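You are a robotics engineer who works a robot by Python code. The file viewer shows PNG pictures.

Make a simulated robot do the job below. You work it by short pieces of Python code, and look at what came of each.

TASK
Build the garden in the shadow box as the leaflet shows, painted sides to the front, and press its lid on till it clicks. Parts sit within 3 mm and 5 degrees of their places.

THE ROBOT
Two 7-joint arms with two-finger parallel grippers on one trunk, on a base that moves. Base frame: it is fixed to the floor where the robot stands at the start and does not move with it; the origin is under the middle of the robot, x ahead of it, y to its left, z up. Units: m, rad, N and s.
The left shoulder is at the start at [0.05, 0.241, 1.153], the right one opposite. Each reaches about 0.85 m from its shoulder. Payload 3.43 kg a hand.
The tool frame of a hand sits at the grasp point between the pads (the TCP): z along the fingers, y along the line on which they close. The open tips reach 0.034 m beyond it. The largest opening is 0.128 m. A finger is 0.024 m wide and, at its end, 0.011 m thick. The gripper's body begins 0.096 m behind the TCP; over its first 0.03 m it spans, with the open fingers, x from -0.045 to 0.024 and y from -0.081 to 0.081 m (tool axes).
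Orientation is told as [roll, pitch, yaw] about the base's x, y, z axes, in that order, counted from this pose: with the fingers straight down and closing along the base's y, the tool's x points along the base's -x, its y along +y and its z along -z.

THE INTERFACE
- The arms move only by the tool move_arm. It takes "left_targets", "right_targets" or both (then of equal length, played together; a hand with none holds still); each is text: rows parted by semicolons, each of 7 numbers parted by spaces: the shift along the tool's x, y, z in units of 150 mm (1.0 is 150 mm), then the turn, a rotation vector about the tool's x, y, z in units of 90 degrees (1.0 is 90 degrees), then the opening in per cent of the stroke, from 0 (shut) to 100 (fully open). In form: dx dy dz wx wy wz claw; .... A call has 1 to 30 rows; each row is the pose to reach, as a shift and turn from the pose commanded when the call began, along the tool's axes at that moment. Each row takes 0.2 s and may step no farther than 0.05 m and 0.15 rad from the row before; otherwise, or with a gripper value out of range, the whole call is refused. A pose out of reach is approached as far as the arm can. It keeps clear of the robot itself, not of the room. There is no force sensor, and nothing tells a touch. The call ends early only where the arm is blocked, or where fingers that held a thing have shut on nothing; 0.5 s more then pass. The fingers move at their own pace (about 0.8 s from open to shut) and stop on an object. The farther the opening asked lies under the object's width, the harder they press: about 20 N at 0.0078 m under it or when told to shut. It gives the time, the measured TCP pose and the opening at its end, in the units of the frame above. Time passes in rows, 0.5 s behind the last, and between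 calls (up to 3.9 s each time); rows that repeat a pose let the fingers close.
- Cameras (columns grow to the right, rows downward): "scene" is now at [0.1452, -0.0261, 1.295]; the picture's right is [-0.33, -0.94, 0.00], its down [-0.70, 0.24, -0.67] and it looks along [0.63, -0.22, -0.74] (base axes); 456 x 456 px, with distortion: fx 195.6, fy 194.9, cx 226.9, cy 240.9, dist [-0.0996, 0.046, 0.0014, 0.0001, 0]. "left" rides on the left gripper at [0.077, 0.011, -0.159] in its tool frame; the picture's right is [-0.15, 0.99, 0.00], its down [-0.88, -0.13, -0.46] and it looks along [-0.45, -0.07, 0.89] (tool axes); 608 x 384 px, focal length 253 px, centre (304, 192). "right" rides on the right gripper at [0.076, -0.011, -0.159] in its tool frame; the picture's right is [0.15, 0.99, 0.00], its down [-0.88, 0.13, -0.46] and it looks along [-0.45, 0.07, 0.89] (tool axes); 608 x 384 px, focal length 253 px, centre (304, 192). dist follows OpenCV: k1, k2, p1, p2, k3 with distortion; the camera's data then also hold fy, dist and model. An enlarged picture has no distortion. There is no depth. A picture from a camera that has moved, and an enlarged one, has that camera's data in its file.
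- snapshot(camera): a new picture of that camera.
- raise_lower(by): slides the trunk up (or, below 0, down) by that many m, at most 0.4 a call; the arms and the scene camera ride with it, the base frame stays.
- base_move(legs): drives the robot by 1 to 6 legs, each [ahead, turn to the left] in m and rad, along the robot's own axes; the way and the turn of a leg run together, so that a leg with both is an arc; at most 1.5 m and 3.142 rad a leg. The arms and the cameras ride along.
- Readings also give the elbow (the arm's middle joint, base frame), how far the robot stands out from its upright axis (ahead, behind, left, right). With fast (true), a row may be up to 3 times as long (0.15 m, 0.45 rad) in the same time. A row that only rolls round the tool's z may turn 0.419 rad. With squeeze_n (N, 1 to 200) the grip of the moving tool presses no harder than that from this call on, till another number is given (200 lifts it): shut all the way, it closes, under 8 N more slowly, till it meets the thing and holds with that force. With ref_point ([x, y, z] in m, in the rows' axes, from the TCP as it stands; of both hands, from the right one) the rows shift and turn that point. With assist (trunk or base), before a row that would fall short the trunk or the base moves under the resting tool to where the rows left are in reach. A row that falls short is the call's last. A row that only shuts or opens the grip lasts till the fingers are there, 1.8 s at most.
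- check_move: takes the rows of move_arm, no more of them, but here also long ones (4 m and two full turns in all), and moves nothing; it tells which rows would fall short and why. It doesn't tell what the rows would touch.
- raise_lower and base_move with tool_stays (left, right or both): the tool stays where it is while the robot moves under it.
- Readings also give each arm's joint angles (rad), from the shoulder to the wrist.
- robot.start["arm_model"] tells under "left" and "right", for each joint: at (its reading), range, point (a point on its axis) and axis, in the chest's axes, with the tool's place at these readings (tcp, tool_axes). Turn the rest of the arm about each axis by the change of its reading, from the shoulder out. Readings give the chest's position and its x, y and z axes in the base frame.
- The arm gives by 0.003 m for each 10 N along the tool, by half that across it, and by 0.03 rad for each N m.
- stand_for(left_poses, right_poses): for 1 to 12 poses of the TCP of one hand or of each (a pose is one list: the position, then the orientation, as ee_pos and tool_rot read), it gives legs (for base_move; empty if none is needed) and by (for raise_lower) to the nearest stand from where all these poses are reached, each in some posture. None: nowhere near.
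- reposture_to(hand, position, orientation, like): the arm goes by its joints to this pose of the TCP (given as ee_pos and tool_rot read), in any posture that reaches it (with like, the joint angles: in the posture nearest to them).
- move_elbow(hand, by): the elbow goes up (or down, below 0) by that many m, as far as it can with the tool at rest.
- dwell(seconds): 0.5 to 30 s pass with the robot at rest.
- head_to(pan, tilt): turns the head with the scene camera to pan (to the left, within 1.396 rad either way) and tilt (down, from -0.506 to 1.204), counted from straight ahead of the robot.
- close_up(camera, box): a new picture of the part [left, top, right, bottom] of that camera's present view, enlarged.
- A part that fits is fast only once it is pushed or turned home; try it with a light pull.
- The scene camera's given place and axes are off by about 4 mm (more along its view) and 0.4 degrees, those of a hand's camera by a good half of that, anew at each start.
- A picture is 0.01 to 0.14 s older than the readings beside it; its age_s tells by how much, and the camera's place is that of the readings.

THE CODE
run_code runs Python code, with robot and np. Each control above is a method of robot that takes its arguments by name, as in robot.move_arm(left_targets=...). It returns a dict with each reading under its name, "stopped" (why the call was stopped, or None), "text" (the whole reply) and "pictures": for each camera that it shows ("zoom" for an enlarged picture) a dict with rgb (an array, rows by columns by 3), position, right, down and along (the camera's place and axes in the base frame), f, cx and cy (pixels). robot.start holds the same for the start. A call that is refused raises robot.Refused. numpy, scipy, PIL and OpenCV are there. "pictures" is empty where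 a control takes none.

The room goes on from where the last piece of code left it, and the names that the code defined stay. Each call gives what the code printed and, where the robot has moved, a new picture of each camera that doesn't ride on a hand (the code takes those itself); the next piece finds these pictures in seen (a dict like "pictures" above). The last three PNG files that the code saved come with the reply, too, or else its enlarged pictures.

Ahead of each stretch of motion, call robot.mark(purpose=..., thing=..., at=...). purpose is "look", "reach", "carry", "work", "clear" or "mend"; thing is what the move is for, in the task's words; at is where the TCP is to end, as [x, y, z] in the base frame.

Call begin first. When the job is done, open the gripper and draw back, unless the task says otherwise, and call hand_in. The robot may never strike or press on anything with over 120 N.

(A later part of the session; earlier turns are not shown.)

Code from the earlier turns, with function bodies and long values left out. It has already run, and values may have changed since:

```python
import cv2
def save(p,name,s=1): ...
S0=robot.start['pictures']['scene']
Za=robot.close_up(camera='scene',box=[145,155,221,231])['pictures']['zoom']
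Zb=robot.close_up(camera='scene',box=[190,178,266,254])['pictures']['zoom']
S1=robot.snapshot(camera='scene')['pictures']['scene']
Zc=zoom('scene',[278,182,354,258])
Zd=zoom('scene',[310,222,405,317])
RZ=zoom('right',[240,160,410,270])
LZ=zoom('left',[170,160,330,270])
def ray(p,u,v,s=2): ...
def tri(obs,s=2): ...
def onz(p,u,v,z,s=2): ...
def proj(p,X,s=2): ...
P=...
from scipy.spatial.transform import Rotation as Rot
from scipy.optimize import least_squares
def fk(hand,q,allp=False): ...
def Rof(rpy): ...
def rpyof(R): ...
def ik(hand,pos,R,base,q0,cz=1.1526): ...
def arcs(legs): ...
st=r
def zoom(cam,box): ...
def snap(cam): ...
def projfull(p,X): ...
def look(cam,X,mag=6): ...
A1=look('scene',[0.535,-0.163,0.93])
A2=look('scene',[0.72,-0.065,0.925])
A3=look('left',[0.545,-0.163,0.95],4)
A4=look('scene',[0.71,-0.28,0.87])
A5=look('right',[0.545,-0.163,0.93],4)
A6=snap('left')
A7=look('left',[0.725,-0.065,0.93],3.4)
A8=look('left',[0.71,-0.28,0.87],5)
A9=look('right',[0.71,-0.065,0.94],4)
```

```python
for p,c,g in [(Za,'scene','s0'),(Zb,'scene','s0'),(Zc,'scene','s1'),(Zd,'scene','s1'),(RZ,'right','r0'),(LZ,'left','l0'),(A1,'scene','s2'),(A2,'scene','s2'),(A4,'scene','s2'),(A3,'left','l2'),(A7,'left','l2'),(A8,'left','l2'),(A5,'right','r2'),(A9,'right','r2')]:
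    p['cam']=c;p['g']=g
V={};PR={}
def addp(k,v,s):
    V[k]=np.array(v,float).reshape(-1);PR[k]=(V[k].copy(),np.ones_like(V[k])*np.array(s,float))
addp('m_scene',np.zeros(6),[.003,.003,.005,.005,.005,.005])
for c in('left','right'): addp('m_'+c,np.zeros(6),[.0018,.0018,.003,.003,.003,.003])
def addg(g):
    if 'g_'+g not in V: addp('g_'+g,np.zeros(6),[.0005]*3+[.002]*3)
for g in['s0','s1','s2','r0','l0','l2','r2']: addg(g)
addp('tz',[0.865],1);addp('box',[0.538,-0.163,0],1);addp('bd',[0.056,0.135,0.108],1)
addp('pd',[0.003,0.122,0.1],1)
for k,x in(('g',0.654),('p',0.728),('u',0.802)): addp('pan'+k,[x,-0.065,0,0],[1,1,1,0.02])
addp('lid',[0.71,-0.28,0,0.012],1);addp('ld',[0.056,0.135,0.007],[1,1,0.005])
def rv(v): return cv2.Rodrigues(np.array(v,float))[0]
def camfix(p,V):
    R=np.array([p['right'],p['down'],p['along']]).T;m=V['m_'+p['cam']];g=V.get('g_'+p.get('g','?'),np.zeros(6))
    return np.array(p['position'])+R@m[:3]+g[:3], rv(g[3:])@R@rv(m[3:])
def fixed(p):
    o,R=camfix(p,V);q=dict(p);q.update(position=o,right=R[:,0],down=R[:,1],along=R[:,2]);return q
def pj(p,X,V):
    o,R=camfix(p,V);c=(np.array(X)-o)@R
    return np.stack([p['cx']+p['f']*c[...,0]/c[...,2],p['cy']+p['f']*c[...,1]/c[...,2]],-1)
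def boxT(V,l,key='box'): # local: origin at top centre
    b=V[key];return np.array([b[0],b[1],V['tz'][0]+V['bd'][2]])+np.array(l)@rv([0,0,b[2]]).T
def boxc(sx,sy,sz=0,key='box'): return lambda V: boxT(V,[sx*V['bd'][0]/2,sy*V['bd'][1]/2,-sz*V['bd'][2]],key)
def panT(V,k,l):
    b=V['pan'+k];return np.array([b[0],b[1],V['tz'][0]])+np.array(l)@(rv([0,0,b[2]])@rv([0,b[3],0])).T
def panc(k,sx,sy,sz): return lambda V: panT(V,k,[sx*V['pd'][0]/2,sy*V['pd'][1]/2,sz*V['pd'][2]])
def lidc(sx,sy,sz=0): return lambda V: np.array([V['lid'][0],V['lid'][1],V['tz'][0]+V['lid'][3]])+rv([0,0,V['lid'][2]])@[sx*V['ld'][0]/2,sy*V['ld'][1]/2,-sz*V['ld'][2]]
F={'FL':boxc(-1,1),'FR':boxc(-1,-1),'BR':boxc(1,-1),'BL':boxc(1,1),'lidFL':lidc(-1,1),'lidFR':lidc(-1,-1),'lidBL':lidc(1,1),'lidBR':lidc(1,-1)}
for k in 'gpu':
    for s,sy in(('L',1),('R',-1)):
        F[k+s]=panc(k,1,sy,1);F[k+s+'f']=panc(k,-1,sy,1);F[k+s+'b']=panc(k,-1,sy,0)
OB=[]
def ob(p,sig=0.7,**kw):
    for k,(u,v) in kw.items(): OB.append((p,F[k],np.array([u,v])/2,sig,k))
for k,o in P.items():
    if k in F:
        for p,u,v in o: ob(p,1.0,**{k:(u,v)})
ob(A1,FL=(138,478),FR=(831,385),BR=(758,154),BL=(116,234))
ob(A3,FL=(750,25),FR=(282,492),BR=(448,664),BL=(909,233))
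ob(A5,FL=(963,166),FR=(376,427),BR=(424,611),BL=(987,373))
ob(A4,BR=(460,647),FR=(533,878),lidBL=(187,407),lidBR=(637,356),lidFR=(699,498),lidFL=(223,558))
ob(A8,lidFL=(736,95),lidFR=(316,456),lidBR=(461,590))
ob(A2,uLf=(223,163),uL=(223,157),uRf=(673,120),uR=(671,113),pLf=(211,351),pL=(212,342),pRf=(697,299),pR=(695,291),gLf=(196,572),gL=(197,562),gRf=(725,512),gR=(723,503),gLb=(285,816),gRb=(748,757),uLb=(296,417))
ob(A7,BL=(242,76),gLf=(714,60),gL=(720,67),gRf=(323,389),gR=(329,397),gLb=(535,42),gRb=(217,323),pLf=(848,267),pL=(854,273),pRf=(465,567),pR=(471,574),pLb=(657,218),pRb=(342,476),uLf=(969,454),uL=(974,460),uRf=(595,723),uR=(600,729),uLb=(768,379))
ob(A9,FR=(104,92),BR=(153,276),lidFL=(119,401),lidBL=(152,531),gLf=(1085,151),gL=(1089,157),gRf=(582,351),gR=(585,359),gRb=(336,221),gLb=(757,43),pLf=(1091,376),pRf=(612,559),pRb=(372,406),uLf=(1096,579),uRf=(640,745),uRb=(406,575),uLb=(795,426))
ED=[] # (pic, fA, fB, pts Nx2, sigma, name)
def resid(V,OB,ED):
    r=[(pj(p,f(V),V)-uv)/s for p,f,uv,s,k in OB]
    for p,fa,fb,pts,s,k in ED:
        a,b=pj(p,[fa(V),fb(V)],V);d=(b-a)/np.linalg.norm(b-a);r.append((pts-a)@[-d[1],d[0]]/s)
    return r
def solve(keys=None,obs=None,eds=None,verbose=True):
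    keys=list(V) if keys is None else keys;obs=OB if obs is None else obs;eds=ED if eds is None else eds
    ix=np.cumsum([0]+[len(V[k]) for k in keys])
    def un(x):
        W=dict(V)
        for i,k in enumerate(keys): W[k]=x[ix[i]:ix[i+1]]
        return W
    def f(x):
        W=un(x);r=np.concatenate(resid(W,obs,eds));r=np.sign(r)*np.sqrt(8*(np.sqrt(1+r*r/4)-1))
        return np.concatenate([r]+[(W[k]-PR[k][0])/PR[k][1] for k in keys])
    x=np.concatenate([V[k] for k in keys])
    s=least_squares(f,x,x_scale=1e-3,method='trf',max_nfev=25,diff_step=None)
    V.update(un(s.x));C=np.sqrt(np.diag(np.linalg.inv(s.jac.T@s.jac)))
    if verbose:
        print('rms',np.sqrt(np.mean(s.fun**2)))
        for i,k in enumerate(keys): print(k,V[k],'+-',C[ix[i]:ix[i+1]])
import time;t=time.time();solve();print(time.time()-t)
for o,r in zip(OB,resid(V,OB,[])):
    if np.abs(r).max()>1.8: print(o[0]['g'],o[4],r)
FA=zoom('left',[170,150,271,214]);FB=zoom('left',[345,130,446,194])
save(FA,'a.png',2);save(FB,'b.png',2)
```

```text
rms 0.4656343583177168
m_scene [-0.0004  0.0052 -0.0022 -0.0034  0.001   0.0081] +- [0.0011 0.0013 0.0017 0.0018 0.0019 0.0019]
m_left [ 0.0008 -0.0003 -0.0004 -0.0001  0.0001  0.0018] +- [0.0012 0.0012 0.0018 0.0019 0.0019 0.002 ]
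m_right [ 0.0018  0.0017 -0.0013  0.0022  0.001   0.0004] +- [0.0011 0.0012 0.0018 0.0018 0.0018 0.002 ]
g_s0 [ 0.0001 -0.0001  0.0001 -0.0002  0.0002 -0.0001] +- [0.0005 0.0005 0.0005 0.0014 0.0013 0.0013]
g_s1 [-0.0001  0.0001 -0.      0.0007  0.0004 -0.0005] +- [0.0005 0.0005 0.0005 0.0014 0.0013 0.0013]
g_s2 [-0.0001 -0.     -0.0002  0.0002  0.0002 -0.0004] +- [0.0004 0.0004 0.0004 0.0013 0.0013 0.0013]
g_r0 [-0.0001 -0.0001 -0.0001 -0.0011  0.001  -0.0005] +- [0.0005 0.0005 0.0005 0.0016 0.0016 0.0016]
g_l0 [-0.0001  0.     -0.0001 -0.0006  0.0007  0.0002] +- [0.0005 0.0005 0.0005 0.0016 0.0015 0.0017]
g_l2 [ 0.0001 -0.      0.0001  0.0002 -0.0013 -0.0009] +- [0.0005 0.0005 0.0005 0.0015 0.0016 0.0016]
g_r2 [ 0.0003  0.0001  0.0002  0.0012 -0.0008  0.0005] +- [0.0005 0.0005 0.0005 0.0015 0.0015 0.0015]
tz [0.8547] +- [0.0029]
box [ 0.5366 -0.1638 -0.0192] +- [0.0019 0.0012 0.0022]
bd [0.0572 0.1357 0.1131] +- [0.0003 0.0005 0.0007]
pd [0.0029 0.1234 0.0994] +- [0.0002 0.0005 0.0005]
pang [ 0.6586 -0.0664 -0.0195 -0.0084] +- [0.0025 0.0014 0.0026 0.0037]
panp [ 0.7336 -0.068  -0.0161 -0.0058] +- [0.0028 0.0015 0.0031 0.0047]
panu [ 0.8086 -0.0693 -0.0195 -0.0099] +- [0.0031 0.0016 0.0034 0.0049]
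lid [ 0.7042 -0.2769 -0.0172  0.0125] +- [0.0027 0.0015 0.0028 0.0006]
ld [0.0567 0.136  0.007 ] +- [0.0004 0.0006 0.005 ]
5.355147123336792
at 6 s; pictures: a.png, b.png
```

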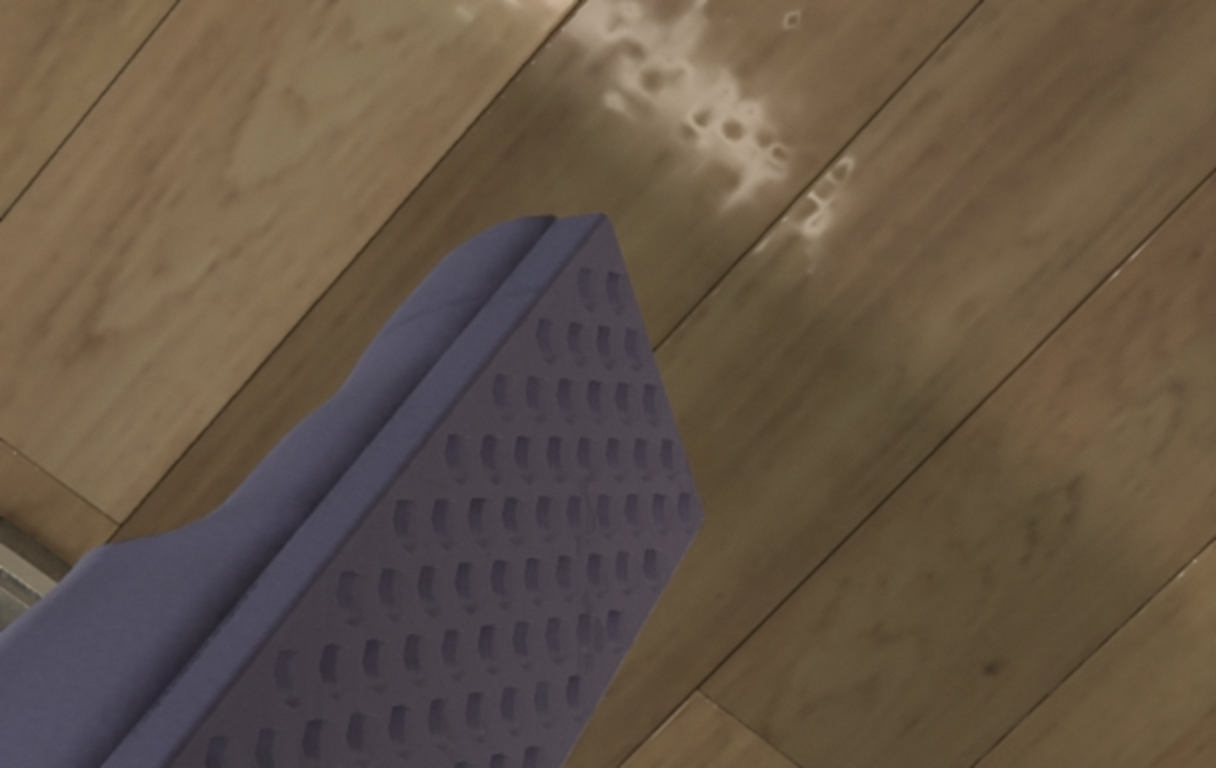

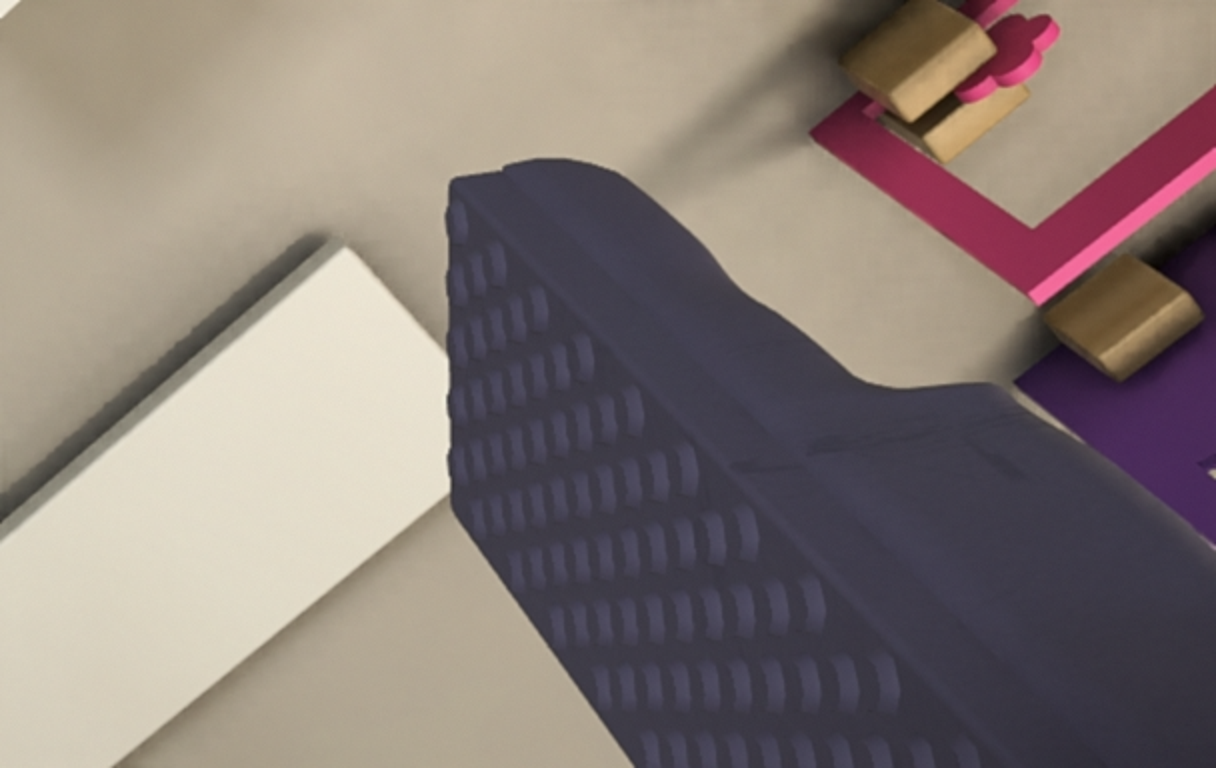

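```python
def pose(r,h='left'): return np.array(r[h+'_ee_pos']),Rof(r[h+'_tool_rot'])
addp('fin',[0.012,0.0643,0.034],[0.001,0.0004,0.0005])
def finc(r,sx,sy):
    p,R=pose(r);return lambda V:p+R@(V['fin']*[sx,sy,1])
for p,sx,sy,uv in[(FA,1,-1,(606,212)),(FA,-1,-1,(703,521)),(FB,1,1,(450,178)),(FB,-1,1,(452,511))]:
    OB.append((p,finc(st,sx,sy),np.array(uv)/2,1.2,'fin'))
solve()
def inbox(X,key='box'): return rv([0,0,V[key][2]]).T@(X-boxT(V,[0,0,0],key))
def T(*obs): 
    x,e=tri([(fixed(p),u,v) for p,u,v in obs]);return inbox(x)*1000,e*1000
print('L rib1 f in',*T((A1,189,408),(A3,751,128),(A5,900,241)))
print('L rib1 f wall',*T((A1,162,411),(A3,772,109),(A5,925,231)))
print('L rib1 b in',*T((A1,185,370),(A3,777,164),(A5,904,279)))
print('L rib2 f in',*T((A1,182,340),(A3,795,184),(A5,906,301)))
print('L rib2 b in',*T((A1,179,303),(A3,820,220),(A5,910,336)))
print('L rib2 b wall',*T((A1,152,306),(A3,841,199),(A5,934,325)))
print('L front b in',*T((A1,191,424),(A3,739,108)))
print('L front b wall',*T((A1,163,427),(A3,759,89)))
print('L rear f in',*T((A1,174,260),(A3,846,243)))
print('L rear f wall',*T((A1,148,263),(A3,867,224)))
print('R front b in',*T((A1,765,348),(A3,349,492)))
print('R front b wall',*T((A1,791,345),(A3,331,509)))
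print('R rib1 b in',*T((A1,742,297),(A3,393,537)))
print('R rib2 b in',*T((A1,723,233),(A3,438,584)))
print('R rear f in',*T((A1,716,192),(A3,458,608)))
print('R rear f wall',*T((A1,741,189),(A3,441,625)))
print('inner back L',*T((A1,173,241),(A3,858,259)),'inner front L',*T((A1,194,453),(A3,719,82)))
def onboxplane(p,u,v,ax,val,s=2,key='box'):
    o,d=ray(fixed(p),u,v,s);o=inbox(o,key);d=rv([0,0,V[key][2]]).T@d;return (o+d*(val-o[ax])/d[ax])*1000
for uv in[(626,153),(627,162),(635,204),(636,212),(644,254),(645,263),(880,280),(880,289)]: print(onboxplane(A5,*uv,1,0.057))
B1=look('left',boxT(V,[0,0.058,-0.01]),9);B2=look('right',boxT(V,[0,0.058,-0.03]),7)
save(B1,'a.png',2);save(B2,'b.png',2)
```

```text
rms 0.49132858075448926
m_scene [-0.0021  0.007   0.001  -0.0037 -0.0001  0.0074] +- [0.0008 0.001  0.0012 0.0018 0.0018 0.0017]
m_left [ 0.0035 -0.0015  0.0028 -0.0001  0.0014  0.0012] +- [0.0004 0.0005 0.0011 0.0019 0.0018 0.0011]
m_right [ 0.0024  0.0014  0.0019  0.0023  0.0013 -0.0004] +- [0.001  0.001  0.0014 0.0018 0.0017 0.0018]
g_s0 [-0.0002  0.      0.0001  0.      0.0006  0.0001] +- [0.0004 0.0005 0.0005 0.0014 0.0013 0.0013]
g_s1 [-0.0001  0.0001 -0.0001  0.0009  0.0004 -0.0005] +- [0.0005 0.0005 0.0005 0.0014 0.0013 0.0013]
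g_s2 [ 0.0001 -0.     -0.0002  0.     -0.0001 -0.0004] +- [0.0004 0.0004 0.0004 0.0013 0.0013 0.0013]
g_r0 [-0.     -0.0001 -0.0001 -0.0011  0.0009 -0.0004] +- [0.0005 0.0005 0.0005 0.0016 0.0016 0.0016]
g_l0 [-0.     -0.     -0.     -0.0012  0.0003  0.0001] +- [0.0005 0.0005 0.0005 0.0016 0.0015 0.0016]
g_l2 [-0.0001 -0.0001  0.0002 -0.0004 -0.0009 -0.0008] +- [0.0005 0.0005 0.0005 0.0014 0.0015 0.0015]
g_r2 [ 0.0003  0.0002  0.0002  0.0012 -0.0007  0.0008] +- [0.0005 0.0005 0.0005 0.0015 0.0014 0.0015]
tz [0.8489] +- [0.0021]
box [ 0.5391 -0.1622 -0.0182] +- [0.0011 0.0007 0.0018]
bd [0.0574 0.1363 0.1136] +- [0.0002 0.0004 0.0007]
pd [0.0029 0.1239 0.0999] +- [0.0002 0.0004 0.0005]
pang [ 0.6616 -0.0642 -0.0185 -0.0084] +- [0.0016 0.0008 0.0023 0.0037]
panp [ 0.7369 -0.0657 -0.0151 -0.0058] +- [0.0019 0.0009 0.0028 0.0047]
panu [ 0.8123 -0.0669 -0.0185 -0.01  ] +- [0.0022 0.001  0.0031 0.0049]
lid [ 0.7077 -0.2756 -0.0161  0.0124] +- [0.0018 0.0011 0.0025 0.0006]
ld [0.0569 0.1366 0.007 ] +- [0.0004 0.0005 0.005 ]
fin [0.0118 0.0647 0.0337] +- [0.0001 0.0003 0.0005]
L rib1 f in [-11.7495  57.2907  -6.1138] [0.5805 0.2275 0.7968]
L rib1 f wall [-11.628   62.7246  -5.8975] [0.512  0.3143 0.792 ]
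L rib1 b in [-1.8378 57.1627 -6.4996] [0.1308 0.2604 0.1887]
L rib2 f in [ 4.4225 57.1804 -6.1239] [0.4153 0.1442 0.352 ]
L rib2 b in [14.1662 56.9457 -6.3617] [0.0879 0.1423 0.0968]
L rib2 b wall [14.034  62.6    -6.2504] [0.1108 0.1086 0.0885]
L front b in [-17.3567  57.05    -1.758 ] [0.025 0.025]
L front b wall [-17.1988  62.4378  -1.813 ] [0.0489 0.0489]
L rear f in [20.5715 57.0053 -0.198 ] [0.0527 0.0527]
L rear f wall [20.6165 62.4526 -0.0728] [0.1802 0.1802]
R front b in [-17.8713 -57.4422  -0.8693] [0.1943 0.1943]
R front b wall [-17.8834 -62.9512  -1.1441] [0.0412 0.0412]
R rib1 b in [ -1.5779 -57.5     -6.8924] [0.2317 0.2317]
R rib2 b in [ 14.2555 -57.2937  -6.2843] [0.2819 0.2819]
R rear f in [ 20.6185 -57.0548  -0.4471] [0.0275 0.0275]
R rear f wall [ 20.9875 -62.6504  -1.0655] [0.078 0.078]
inner back L [24.9904 56.8182  0.2957] [0.0795 0.0795] inner front L [-24.6029  56.9587  -0.4887] [0.0593 0.0593]
[ -16.3466   57.     -101.7809]
[ -13.4286   57.     -102.0496]
[   0.0262   57.     -101.8508]
[   2.673    57.     -102.0435]
[  16.4256   57.     -101.8423]
[  19.4921   57.     -102.1174]
[  0.2301  57.     -13.6844]
[  2.9144  57.     -14.0572]
at 6 s; pictures: a.png, b.png
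```

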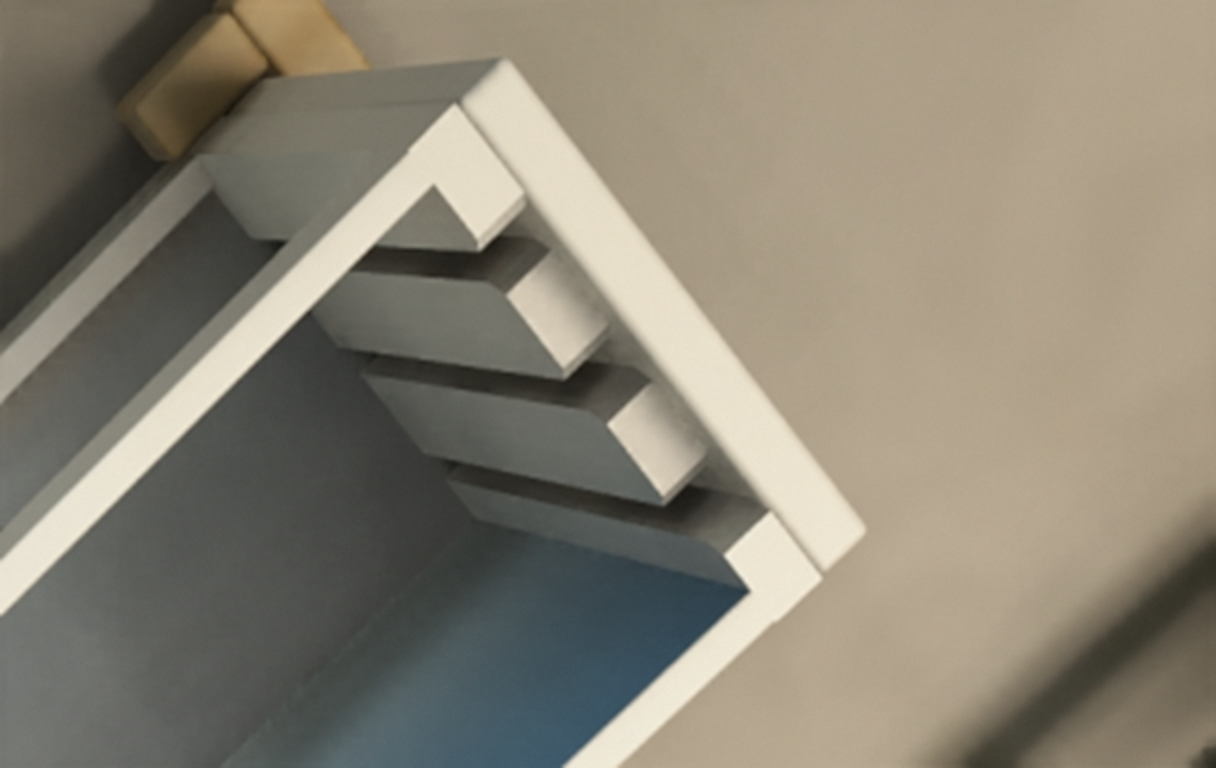

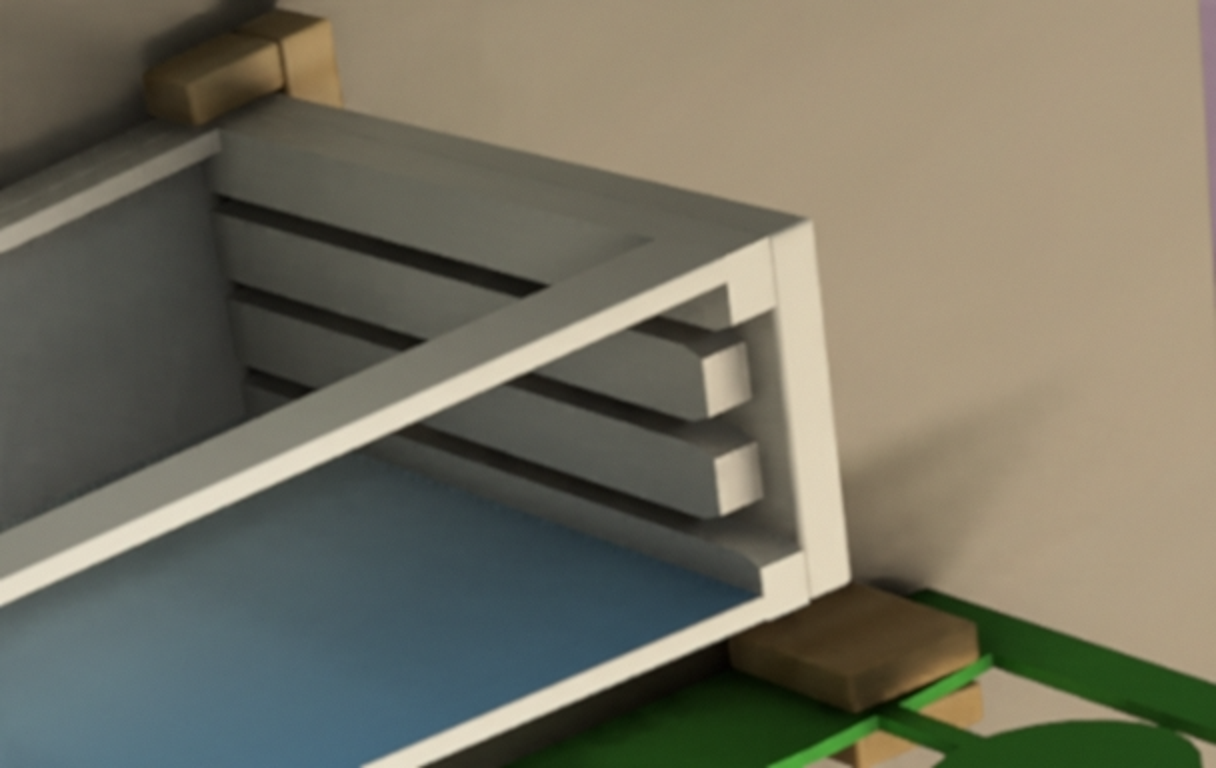

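```python
def und(p,u,v):
    K=np.array([[p['f'],0,p['cx']],[0,p['fy'],p['cy']],[0,0,1]])
    x=cv2.undistortPoints(np.array([[[u,v]]],float),K,np.array(p['dist']),P=K)[0,0]
    q=dict(p);q['cam']='scene';return fixed(q),2*x[0],2*x[1]
S2=snap('scene')
print('switch',tri([und(S0,207,77),und(S1,405,114),und(S2,232.5,107)]))
print('back edge',onz(fixed(A2),0,236,0.843),onz(fixed(A2),912,145,0.843))
print('corner',tri([(fixed(A4),565,29),(fixed(A6),757,481)]))
print('holder top',tri([(fixed(A2),698,708),(fixed(A9),499,199)]),tri([(fixed(A2),699,711),(fixed(A9),432,226)]))
CMD={'left':pose(st)}
CMD['left']=(CMD['left'][0],Rof([0,0,-0.659]))
def rows_for(poses,h='left'):
    p0,R0_=CMD[h];out=[]
    for p,R,g in poses:
        d=R0_.T@(np.array(p)-p0)/0.15;w=Rot.from_matrix(R0_.T@R).as_rotvec()/(np.pi/2)
        out.append(' '.join('%.5f'%x for x in np.r_[d,w])+' %.2f'%g)
    return '; '.join(out)
from scipy.interpolate import CubicSpline
def ease(n): t=np.arange(1,n+1)/n;return 0.5*t+0.5*(3*t*t-2*t**3) if n<6 else t*t*(3-2*t)*0.8+0.2*t
def bez(ctrl,s):
    c=[np.array(x,float) for x in ctrl]
    while len(c)>1: c=[a*(1-s)+b*s for a,b in zip(c,c[1:])]
    return c[0]
def path(ctrl,R1,g0,g1,n,h='left',start=None):
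    p0,R0_=start or CMD[h];w=Rot.from_matrix(R0_.T@R1).as_rotvec()
    return [(bez([p0]+list(ctrl),s),R0_@rv(w*s),g0+(g1-g0)*s) for s in ease(n)]
YAW=np.pi/2-0.018
pp=path([[0.78,-0.09,1.2],[0.809,-0.067,1.015]],Rof([0,0,YAW]),100,24,22)
print(robot.check_move(left_targets=rows_for(pp))['text'])
```

```text
switch (array([ 0.9211, -0.2307,  1.1974]), array([0.0028, 0.0038, 0.003 ]))
back edge [0.9219 0.0953 0.843 ] [ 0.9165 -0.2159  0.843 ]
corner (array([ 0.9143, -0.3765,  0.8427]), array([0.0038, 0.0038]))
holder top (array([ 0.6327, -0.1139,  0.9067]), array([0.0005, 0.0005])) (array([ 0.656 , -0.1145,  0.8755]), array([0.0003, 0.0003]))
every row is in reach
at 6 s; pictures: scene
```

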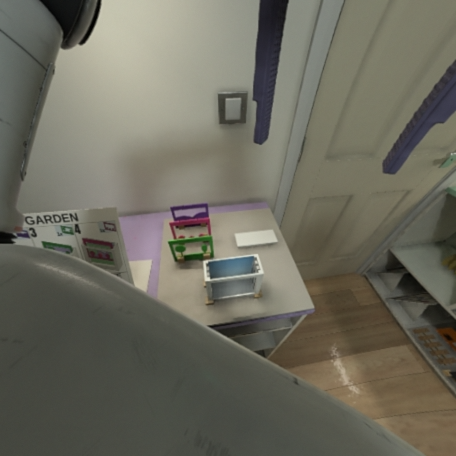

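```python
def go(poses,h='left',**kw):
    global st
    r=robot.move_arm(**{h+'_targets':rows_for(poses,h)},**kw)
    CMD[h]=(np.array(poses[-1][0]),poses[-1][1]);st=r
    p,R=pose(r,h)
    print('stopped',r['stopped'],'t',r['time_s'],'pos',p,'rot',r[h+'_tool_rot'],'gap',r[h+'_finger_gap'])
    print(' err mm',(p-CMD[h][0])*1000,'rot err',Rot.from_matrix(R@CMD[h][1].T).as_rotvec(),'elbow',r[h+'_elbow'],'q',r[h+'_joint angles'],'chest',r['chest position'],r['robot x, y, heading'])
    return r
robot.mark(purpose='reach',thing='purple hills panel',at=[0.811,-0.067,0.973])
r=go(path([[0.76,-0.10,1.22],[0.809,-0.067,1.045]],Rof([0,0,YAW]),100,22,22))
print(r['text'])
C0=snap('left');C1=look('left',panT(V,'u',[0,0,0.1]),2.6);C2=look('scene',panT(V,'u',[0,0,0.11]),6)
save(C0,'a.png',2);save(C1,'b.png',2);save(C2,'c.png',2)
```

```text
stopped None t 10.9 pos [ 0.8088 -0.0656  1.0445] rot [0.002, 0.001, 1.554] gap 0.0292
 err mm [-0.2  1.4 -0.5] rot err [-0.001   0.002   0.0012] elbow [0.6336, 0.1757, 1.3074] q [2.087, 0.904, -2.182, 1.37, -1.223, 1.456, -0.581] chest [0.1574, -0.0542, 1.216] [0.1582, -0.055, -0.659]
time_s: 10.9
left_ee_pos: [0.8088, -0.0656, 1.0445]
left_tool_rot: [0.002, 0.001, 1.554]
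left_finger_gap: 0.0292
left_joint angles: [2.087, 0.904, -2.182, 1.37, -1.223, 1.456, -0.581]
left_elbow: [0.6336, 0.1757, 1.3074]
right_ee_pos: [0.2717, -0.4808, 1.295]
right_tool_rot: [0.0, 0.0, -0.66]
right_finger_gap: 0.1279
right_joint angles: [-0.229, 2.405, 0.81, 1.688, 2.456, -1.803, 0.681]
right_elbow: [-0.0181, -0.4737, 1.4496]
left joints allow a turn about the tool's z of: [2.443, -3.665]
trunk travel left (down, up): [-0.388, 0.013]
robot x, y, heading: [0.1582, -0.055, -0.659]
stands out: [0.587, 0.28, 0.544, 0.514]
chest position: [0.1574, -0.0542, 1.216]
chest axes: [[0.7905, -0.6125, 0.0], [0.6125, 0.7905, 0.0], [0.0, 0.0, 1.0]]
head pan, tilt: [0.497, 0.852]
at 11 s; pictures: scene, a.png, b.png, c.png
```

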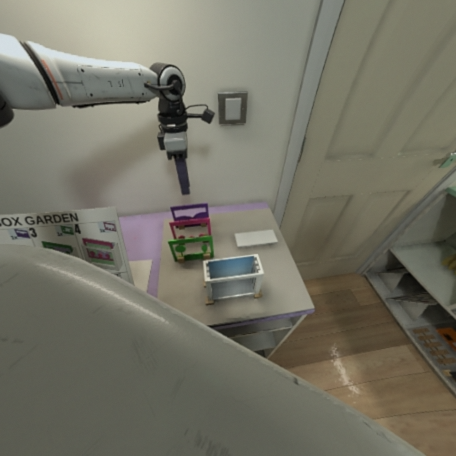

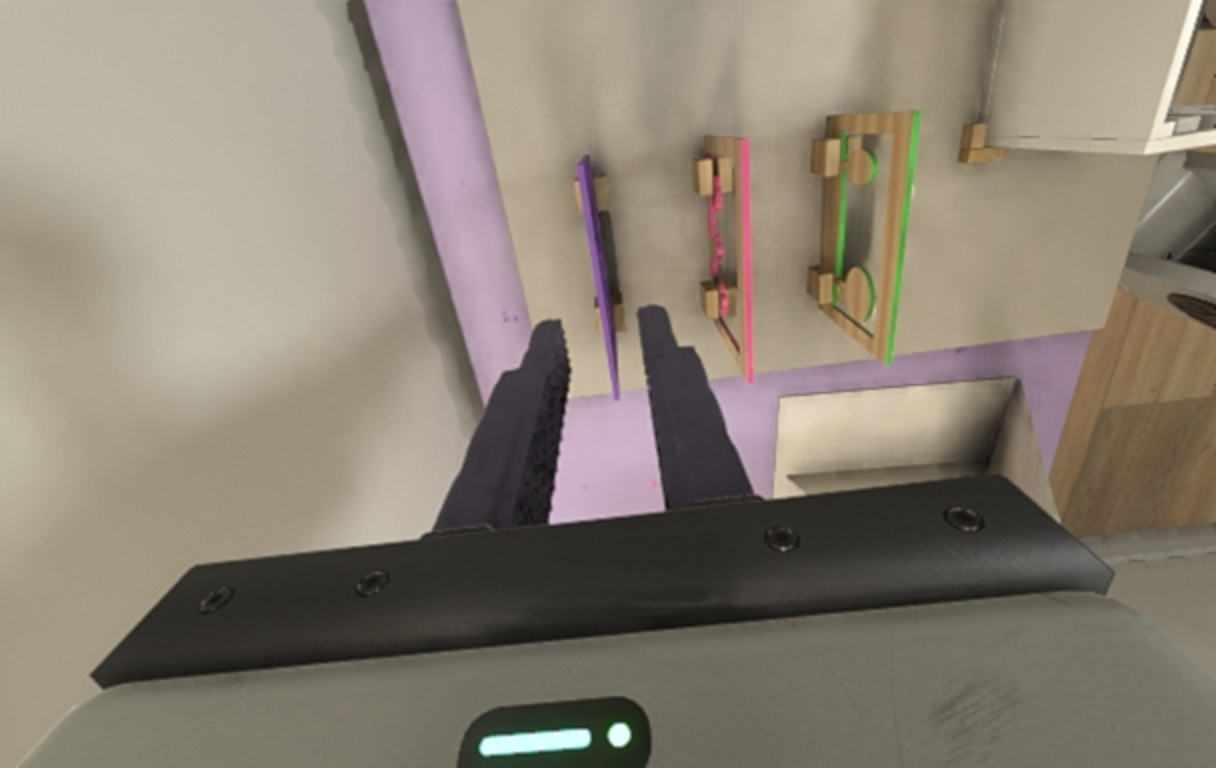

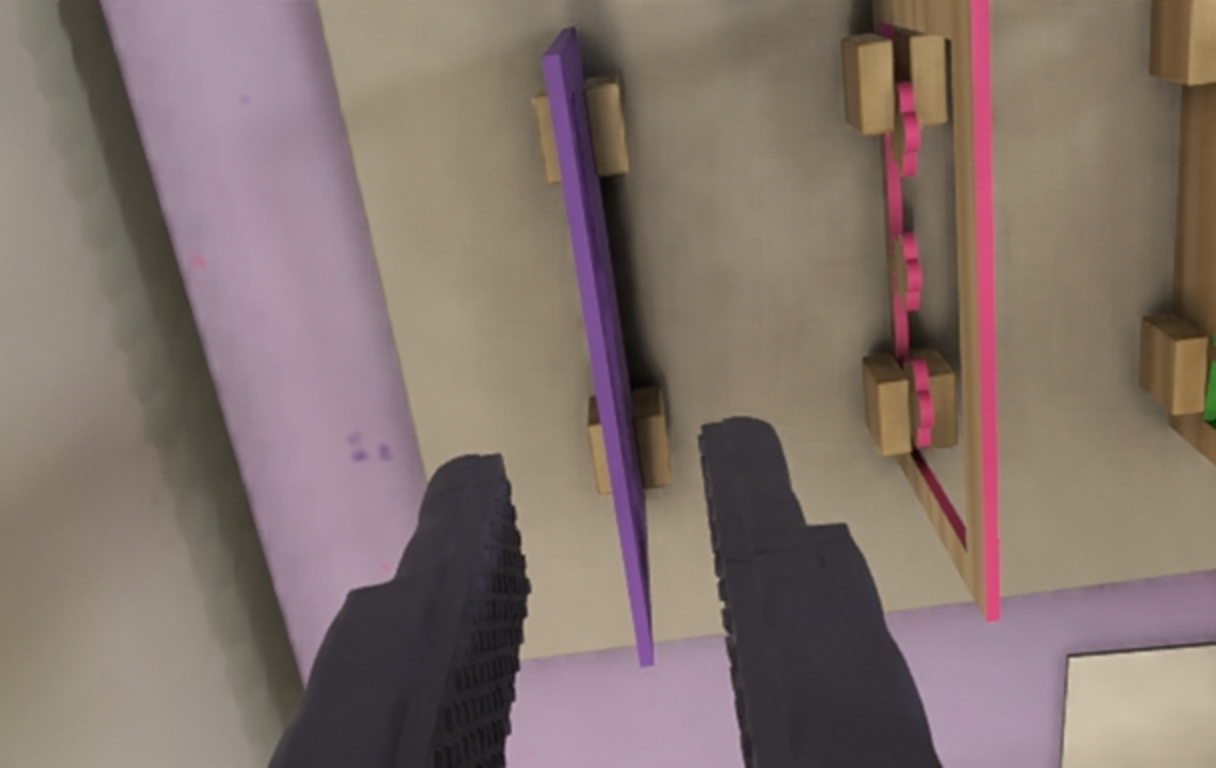

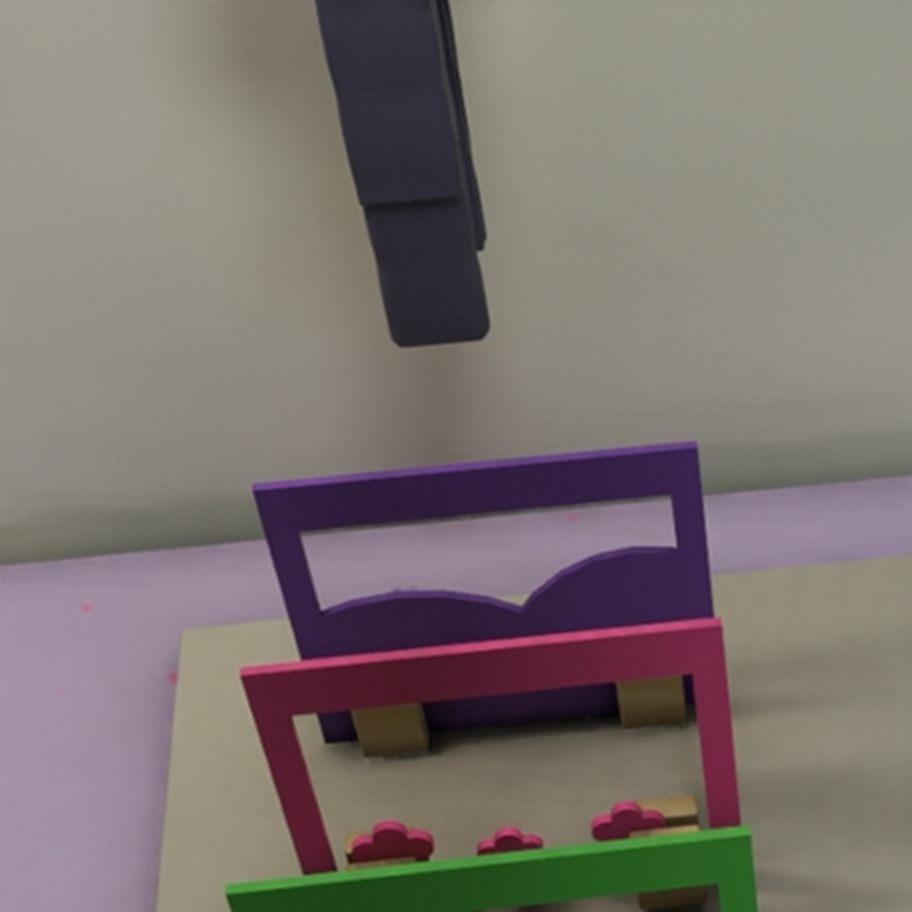

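```python
C3=zoom('left',[335,45,575,197]);C4=zoom('left',[470,0,608,87])
save(C3,'a.png',2);save(C4,'b.png',2)
```

```text
at 11 s; pictures: a.png, b.png
```

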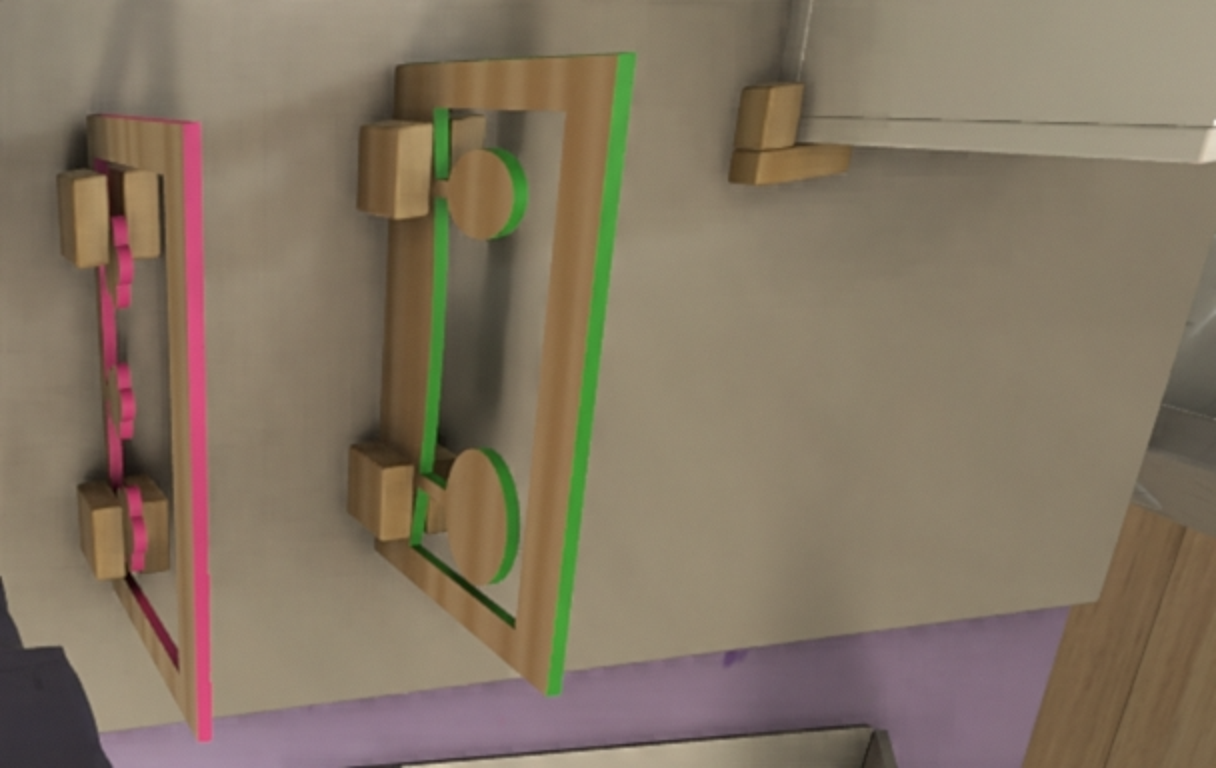

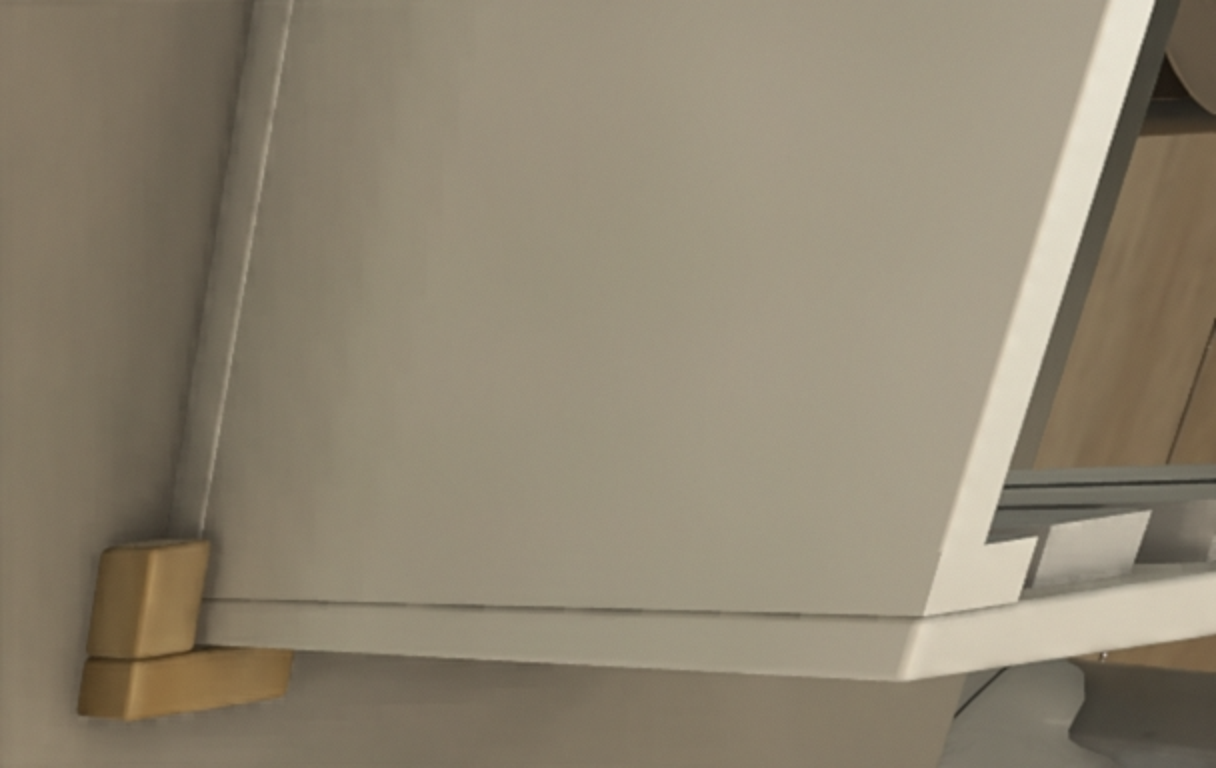

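```python
addg('l3');addg('s3')
for p in(C1,C3,C4): p['g']='l3'
C2['g']='s3'
print(C2['position'],A2['position'],C2['along'],A2['along'])
for k in 'gpu':
    for s,sy in(('L',1),('R',-1)): F[k+s+'bb']=panc(k,1,sy,0)
ob(C1,uR=(543,57),uRf=(559,55),uL=(641,666),uLf=(654,665),uRb=(575,27),pL=(986,621),pLf=(1000,620))
ob(C3,pR=(184,124),pRf=(201,122),pL=(198,741),pLf=(212,740),pRbb=(87,115),gR=(618,54),gRf=(635,52),gL=(547,696),gLf=(561,694),gRbb=(396,66),gLbb=(375,547))
ob(C4,1.5,BL=(903,681))
ob(C2,uLf=(253,490),uL=(253,484),uRf=(697,447),uR=(696,441),pLf=(241,676),pL=(242,668),pRf=(722,625),pR=(720,617),gRf=(751,836),gR=(749,827),gLf=(226,894),gL=(227,885))
def finc2(r,sx,sy):
    p,R=pose(r);g=r['left_finger_gap'];return lambda V:p+R@((V['fin']+[0,g/2-0.064,0])*[sx,sy,1])
OB.append((dict(C1,g='?'),finc2(st,1,-1),np.array([500,454])/2,1.0,'fin'))
OB.append((dict(C1,g='?'),finc2(st,1,1),np.array([701,425])/2,1.0,'fin'))
solve()
for o,r in zip(OB,resid(V,OB,[])):
    if np.abs(r).max()>1.6: print(o[0].get('g'),o[4],r)
print(panT(V,'u',[0,0,V['pd'][2]]))
p,R=pose(st)
print(2*pj(C2,[p+R@[sx*0.012,y,0.034] for sx in(-1,1) for y in (0.015,0.024)],V))
```

```text
[ 0.2916 -0.1102  1.3589] [ 0.2916 -0.1102  1.3587] [ 0.6504 -0.1057 -0.7522] [ 0.6504 -0.1058 -0.7522]
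rms 0.5839227535022596
m_scene [-0.0022  0.0061 -0.0001 -0.0046 -0.0004  0.0072] +- [0.0007 0.0009 0.0009 0.0014 0.0015 0.0014]
m_left [ 0.0033 -0.0013  0.0023  0.0009  0.0015  0.0006] +- [0.0003 0.0004 0.0009 0.0014 0.0015 0.001 ]
m_right [ 0.0032  0.0018  0.0015  0.0032  0.002  -0.0007] +- [0.0008 0.0009 0.0013 0.0016 0.0016 0.0017]
g_s0 [-0.0001 -0.      0.0001 -0.0003  0.0003  0.    ] +- [0.0004 0.0004 0.0005 0.0013 0.0012 0.0012]
g_s1 [ 0.      0.     -0.      0.0011 -0.     -0.0006] +- [0.0004 0.0005 0.0005 0.0013 0.0012 0.0012]
g_s2 [-0.      0.     -0.0002  0.0003  0.0002 -0.0002] +- [0.0004 0.0004 0.0004 0.0012 0.0011 0.0011]
g_r0 [-0.     -0.0001 -0.0001 -0.001   0.0006 -0.0004] +- [0.0005 0.0005 0.0005 0.0015 0.0015 0.0016]
g_l0 [-0.     -0.0001  0.     -0.0016  0.0002 -0.0002] +- [0.0005 0.0005 0.0005 0.0015 0.0013 0.0015]
g_l2 [-0.0002 -0.      0.0004  0.0003  0.     -0.0007] +- [0.0004 0.0004 0.0004 0.0013 0.0012 0.0012]
g_r2 [ 0.0003  0.0002  0.0001  0.0017 -0.0002  0.0011] +- [0.0005 0.0005 0.0005 0.0015 0.0014 0.0015]
tz [0.852] +- [0.0012]
box [ 0.5377 -0.1615 -0.0177] +- [0.0005 0.0004 0.0016]
bd [0.0572 0.1359 0.1129] +- [0.0002 0.0002 0.0004]
pd [0.0029 0.1235 0.0992] +- [0.0001 0.0002 0.0003]
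pang [ 0.6592 -0.0638 -0.0176 -0.0036] +- [0.0006 0.0005 0.0017 0.0021]
panp [ 0.734  -0.0652 -0.0174 -0.0021] +- [0.0007 0.0005 0.0019 0.003 ]
panu [ 0.809  -0.0664 -0.0184 -0.004 ] +- [0.0008 0.0006 0.002  0.003 ]
lid [ 0.7052 -0.2742 -0.016   0.0122] +- [0.0007 0.0006 0.0024 0.0005]
ld [0.0566 0.136  0.007 ] +- [0.0003 0.0004 0.005 ]
fin [0.0118 0.0649 0.0338] +- [0.0001 0.0003 0.0005]
g_l3 [ 0.     -0.0001 -0.0003 -0.0006 -0.0012  0.0009] +- [0.0005 0.0005 0.0004 0.0014 0.0016 0.0013]
g_s3 [-0.      0.0001 -0.      0.0001  0.0007 -0.    ] +- [0.0004 0.0005 0.0005 0.0014 0.0012 0.0013]
l2 uRf [-0.1155  1.7343]
l2 uR [-0.2982  1.6454]
l3 gLbb [-0.0323  1.8794]
? fin [-6.1372 -0.4104]
? fin [-6.4243 -0.2371]
[ 0.8086 -0.0664  0.9511]
[[392.6075 322.2416]
 [392.5382 342.9785]
 [486.9792 313.519 ]
 [487.8639 334.0878]]
at 11 s; pictures: none, as the robot has not moved
```

```python
def toolray(p,r,u,v):
    o,d=ray(p,u,v);tp,R=pose(r);return R.T@(o-tp),R.T@d
def ontool(p,r,u,v,ax,val):
    o,d=toolray(p,r,u,v);return (o+d*(val-o[ax])/d[ax])*1000
print(toolray(C0,st,608,384))
for uv in [(216,600),(372,583),(781,538),(963,518),(92,675),(1113,572),(197,565),(1000,475)]:
    print(uv,ontool(C0,st,*uv,0,0.024))
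for uv in[(500,454),(701,425)]: print(ontool(C1,st,*uv,2,0.034))
for uv in[(441,337),(457,386),(765,291),(766,346)]: print(ontool(C0,st,*uv,2,0.034))
G=zoom('left',[250,140,351,204]);save(G,'a.png',2)
print([(q['f'],q['cx'],q['cy']) for q in (FA,FB,G,C1)])
```

```text
(array([ 0.0771,  0.0115, -0.1601]), array([-0.4518, -0.0669,  0.8896]))
(216, 600) [  24.      -54.6611 -108.4089]
(372, 583) [  24.      -30.6901 -108.4313]
(781, 538) [  24.       27.4776 -108.4089]
(963, 518) [  24.       51.4135 -108.4039]
(92, 675) [  24.      -64.1442 -118.89  ]
(1113, 572) [  24.       61.4874 -118.8931]
(197, 565) [  24.      -63.7645 -100.5038]
(1000, 475) [  24.       61.0575 -100.9926]
[ 10.6178 -17.7755  34.    ]
[10.6747 13.8041 34.    ]
[ 10.1746 -67.8785  34.    ]
[-12.8208 -67.778   34.    ]
[10.1227 64.2395 34.    ]
[-13.6491  64.4834  34.    ]
[(1517.0, 805.0, 252.0), (1517.0, -245.0, 372.0), (1517.0, 325.0, 312.0), (656.0, 311.8, 311.4)]
at 11 s; pictures: a.png
```

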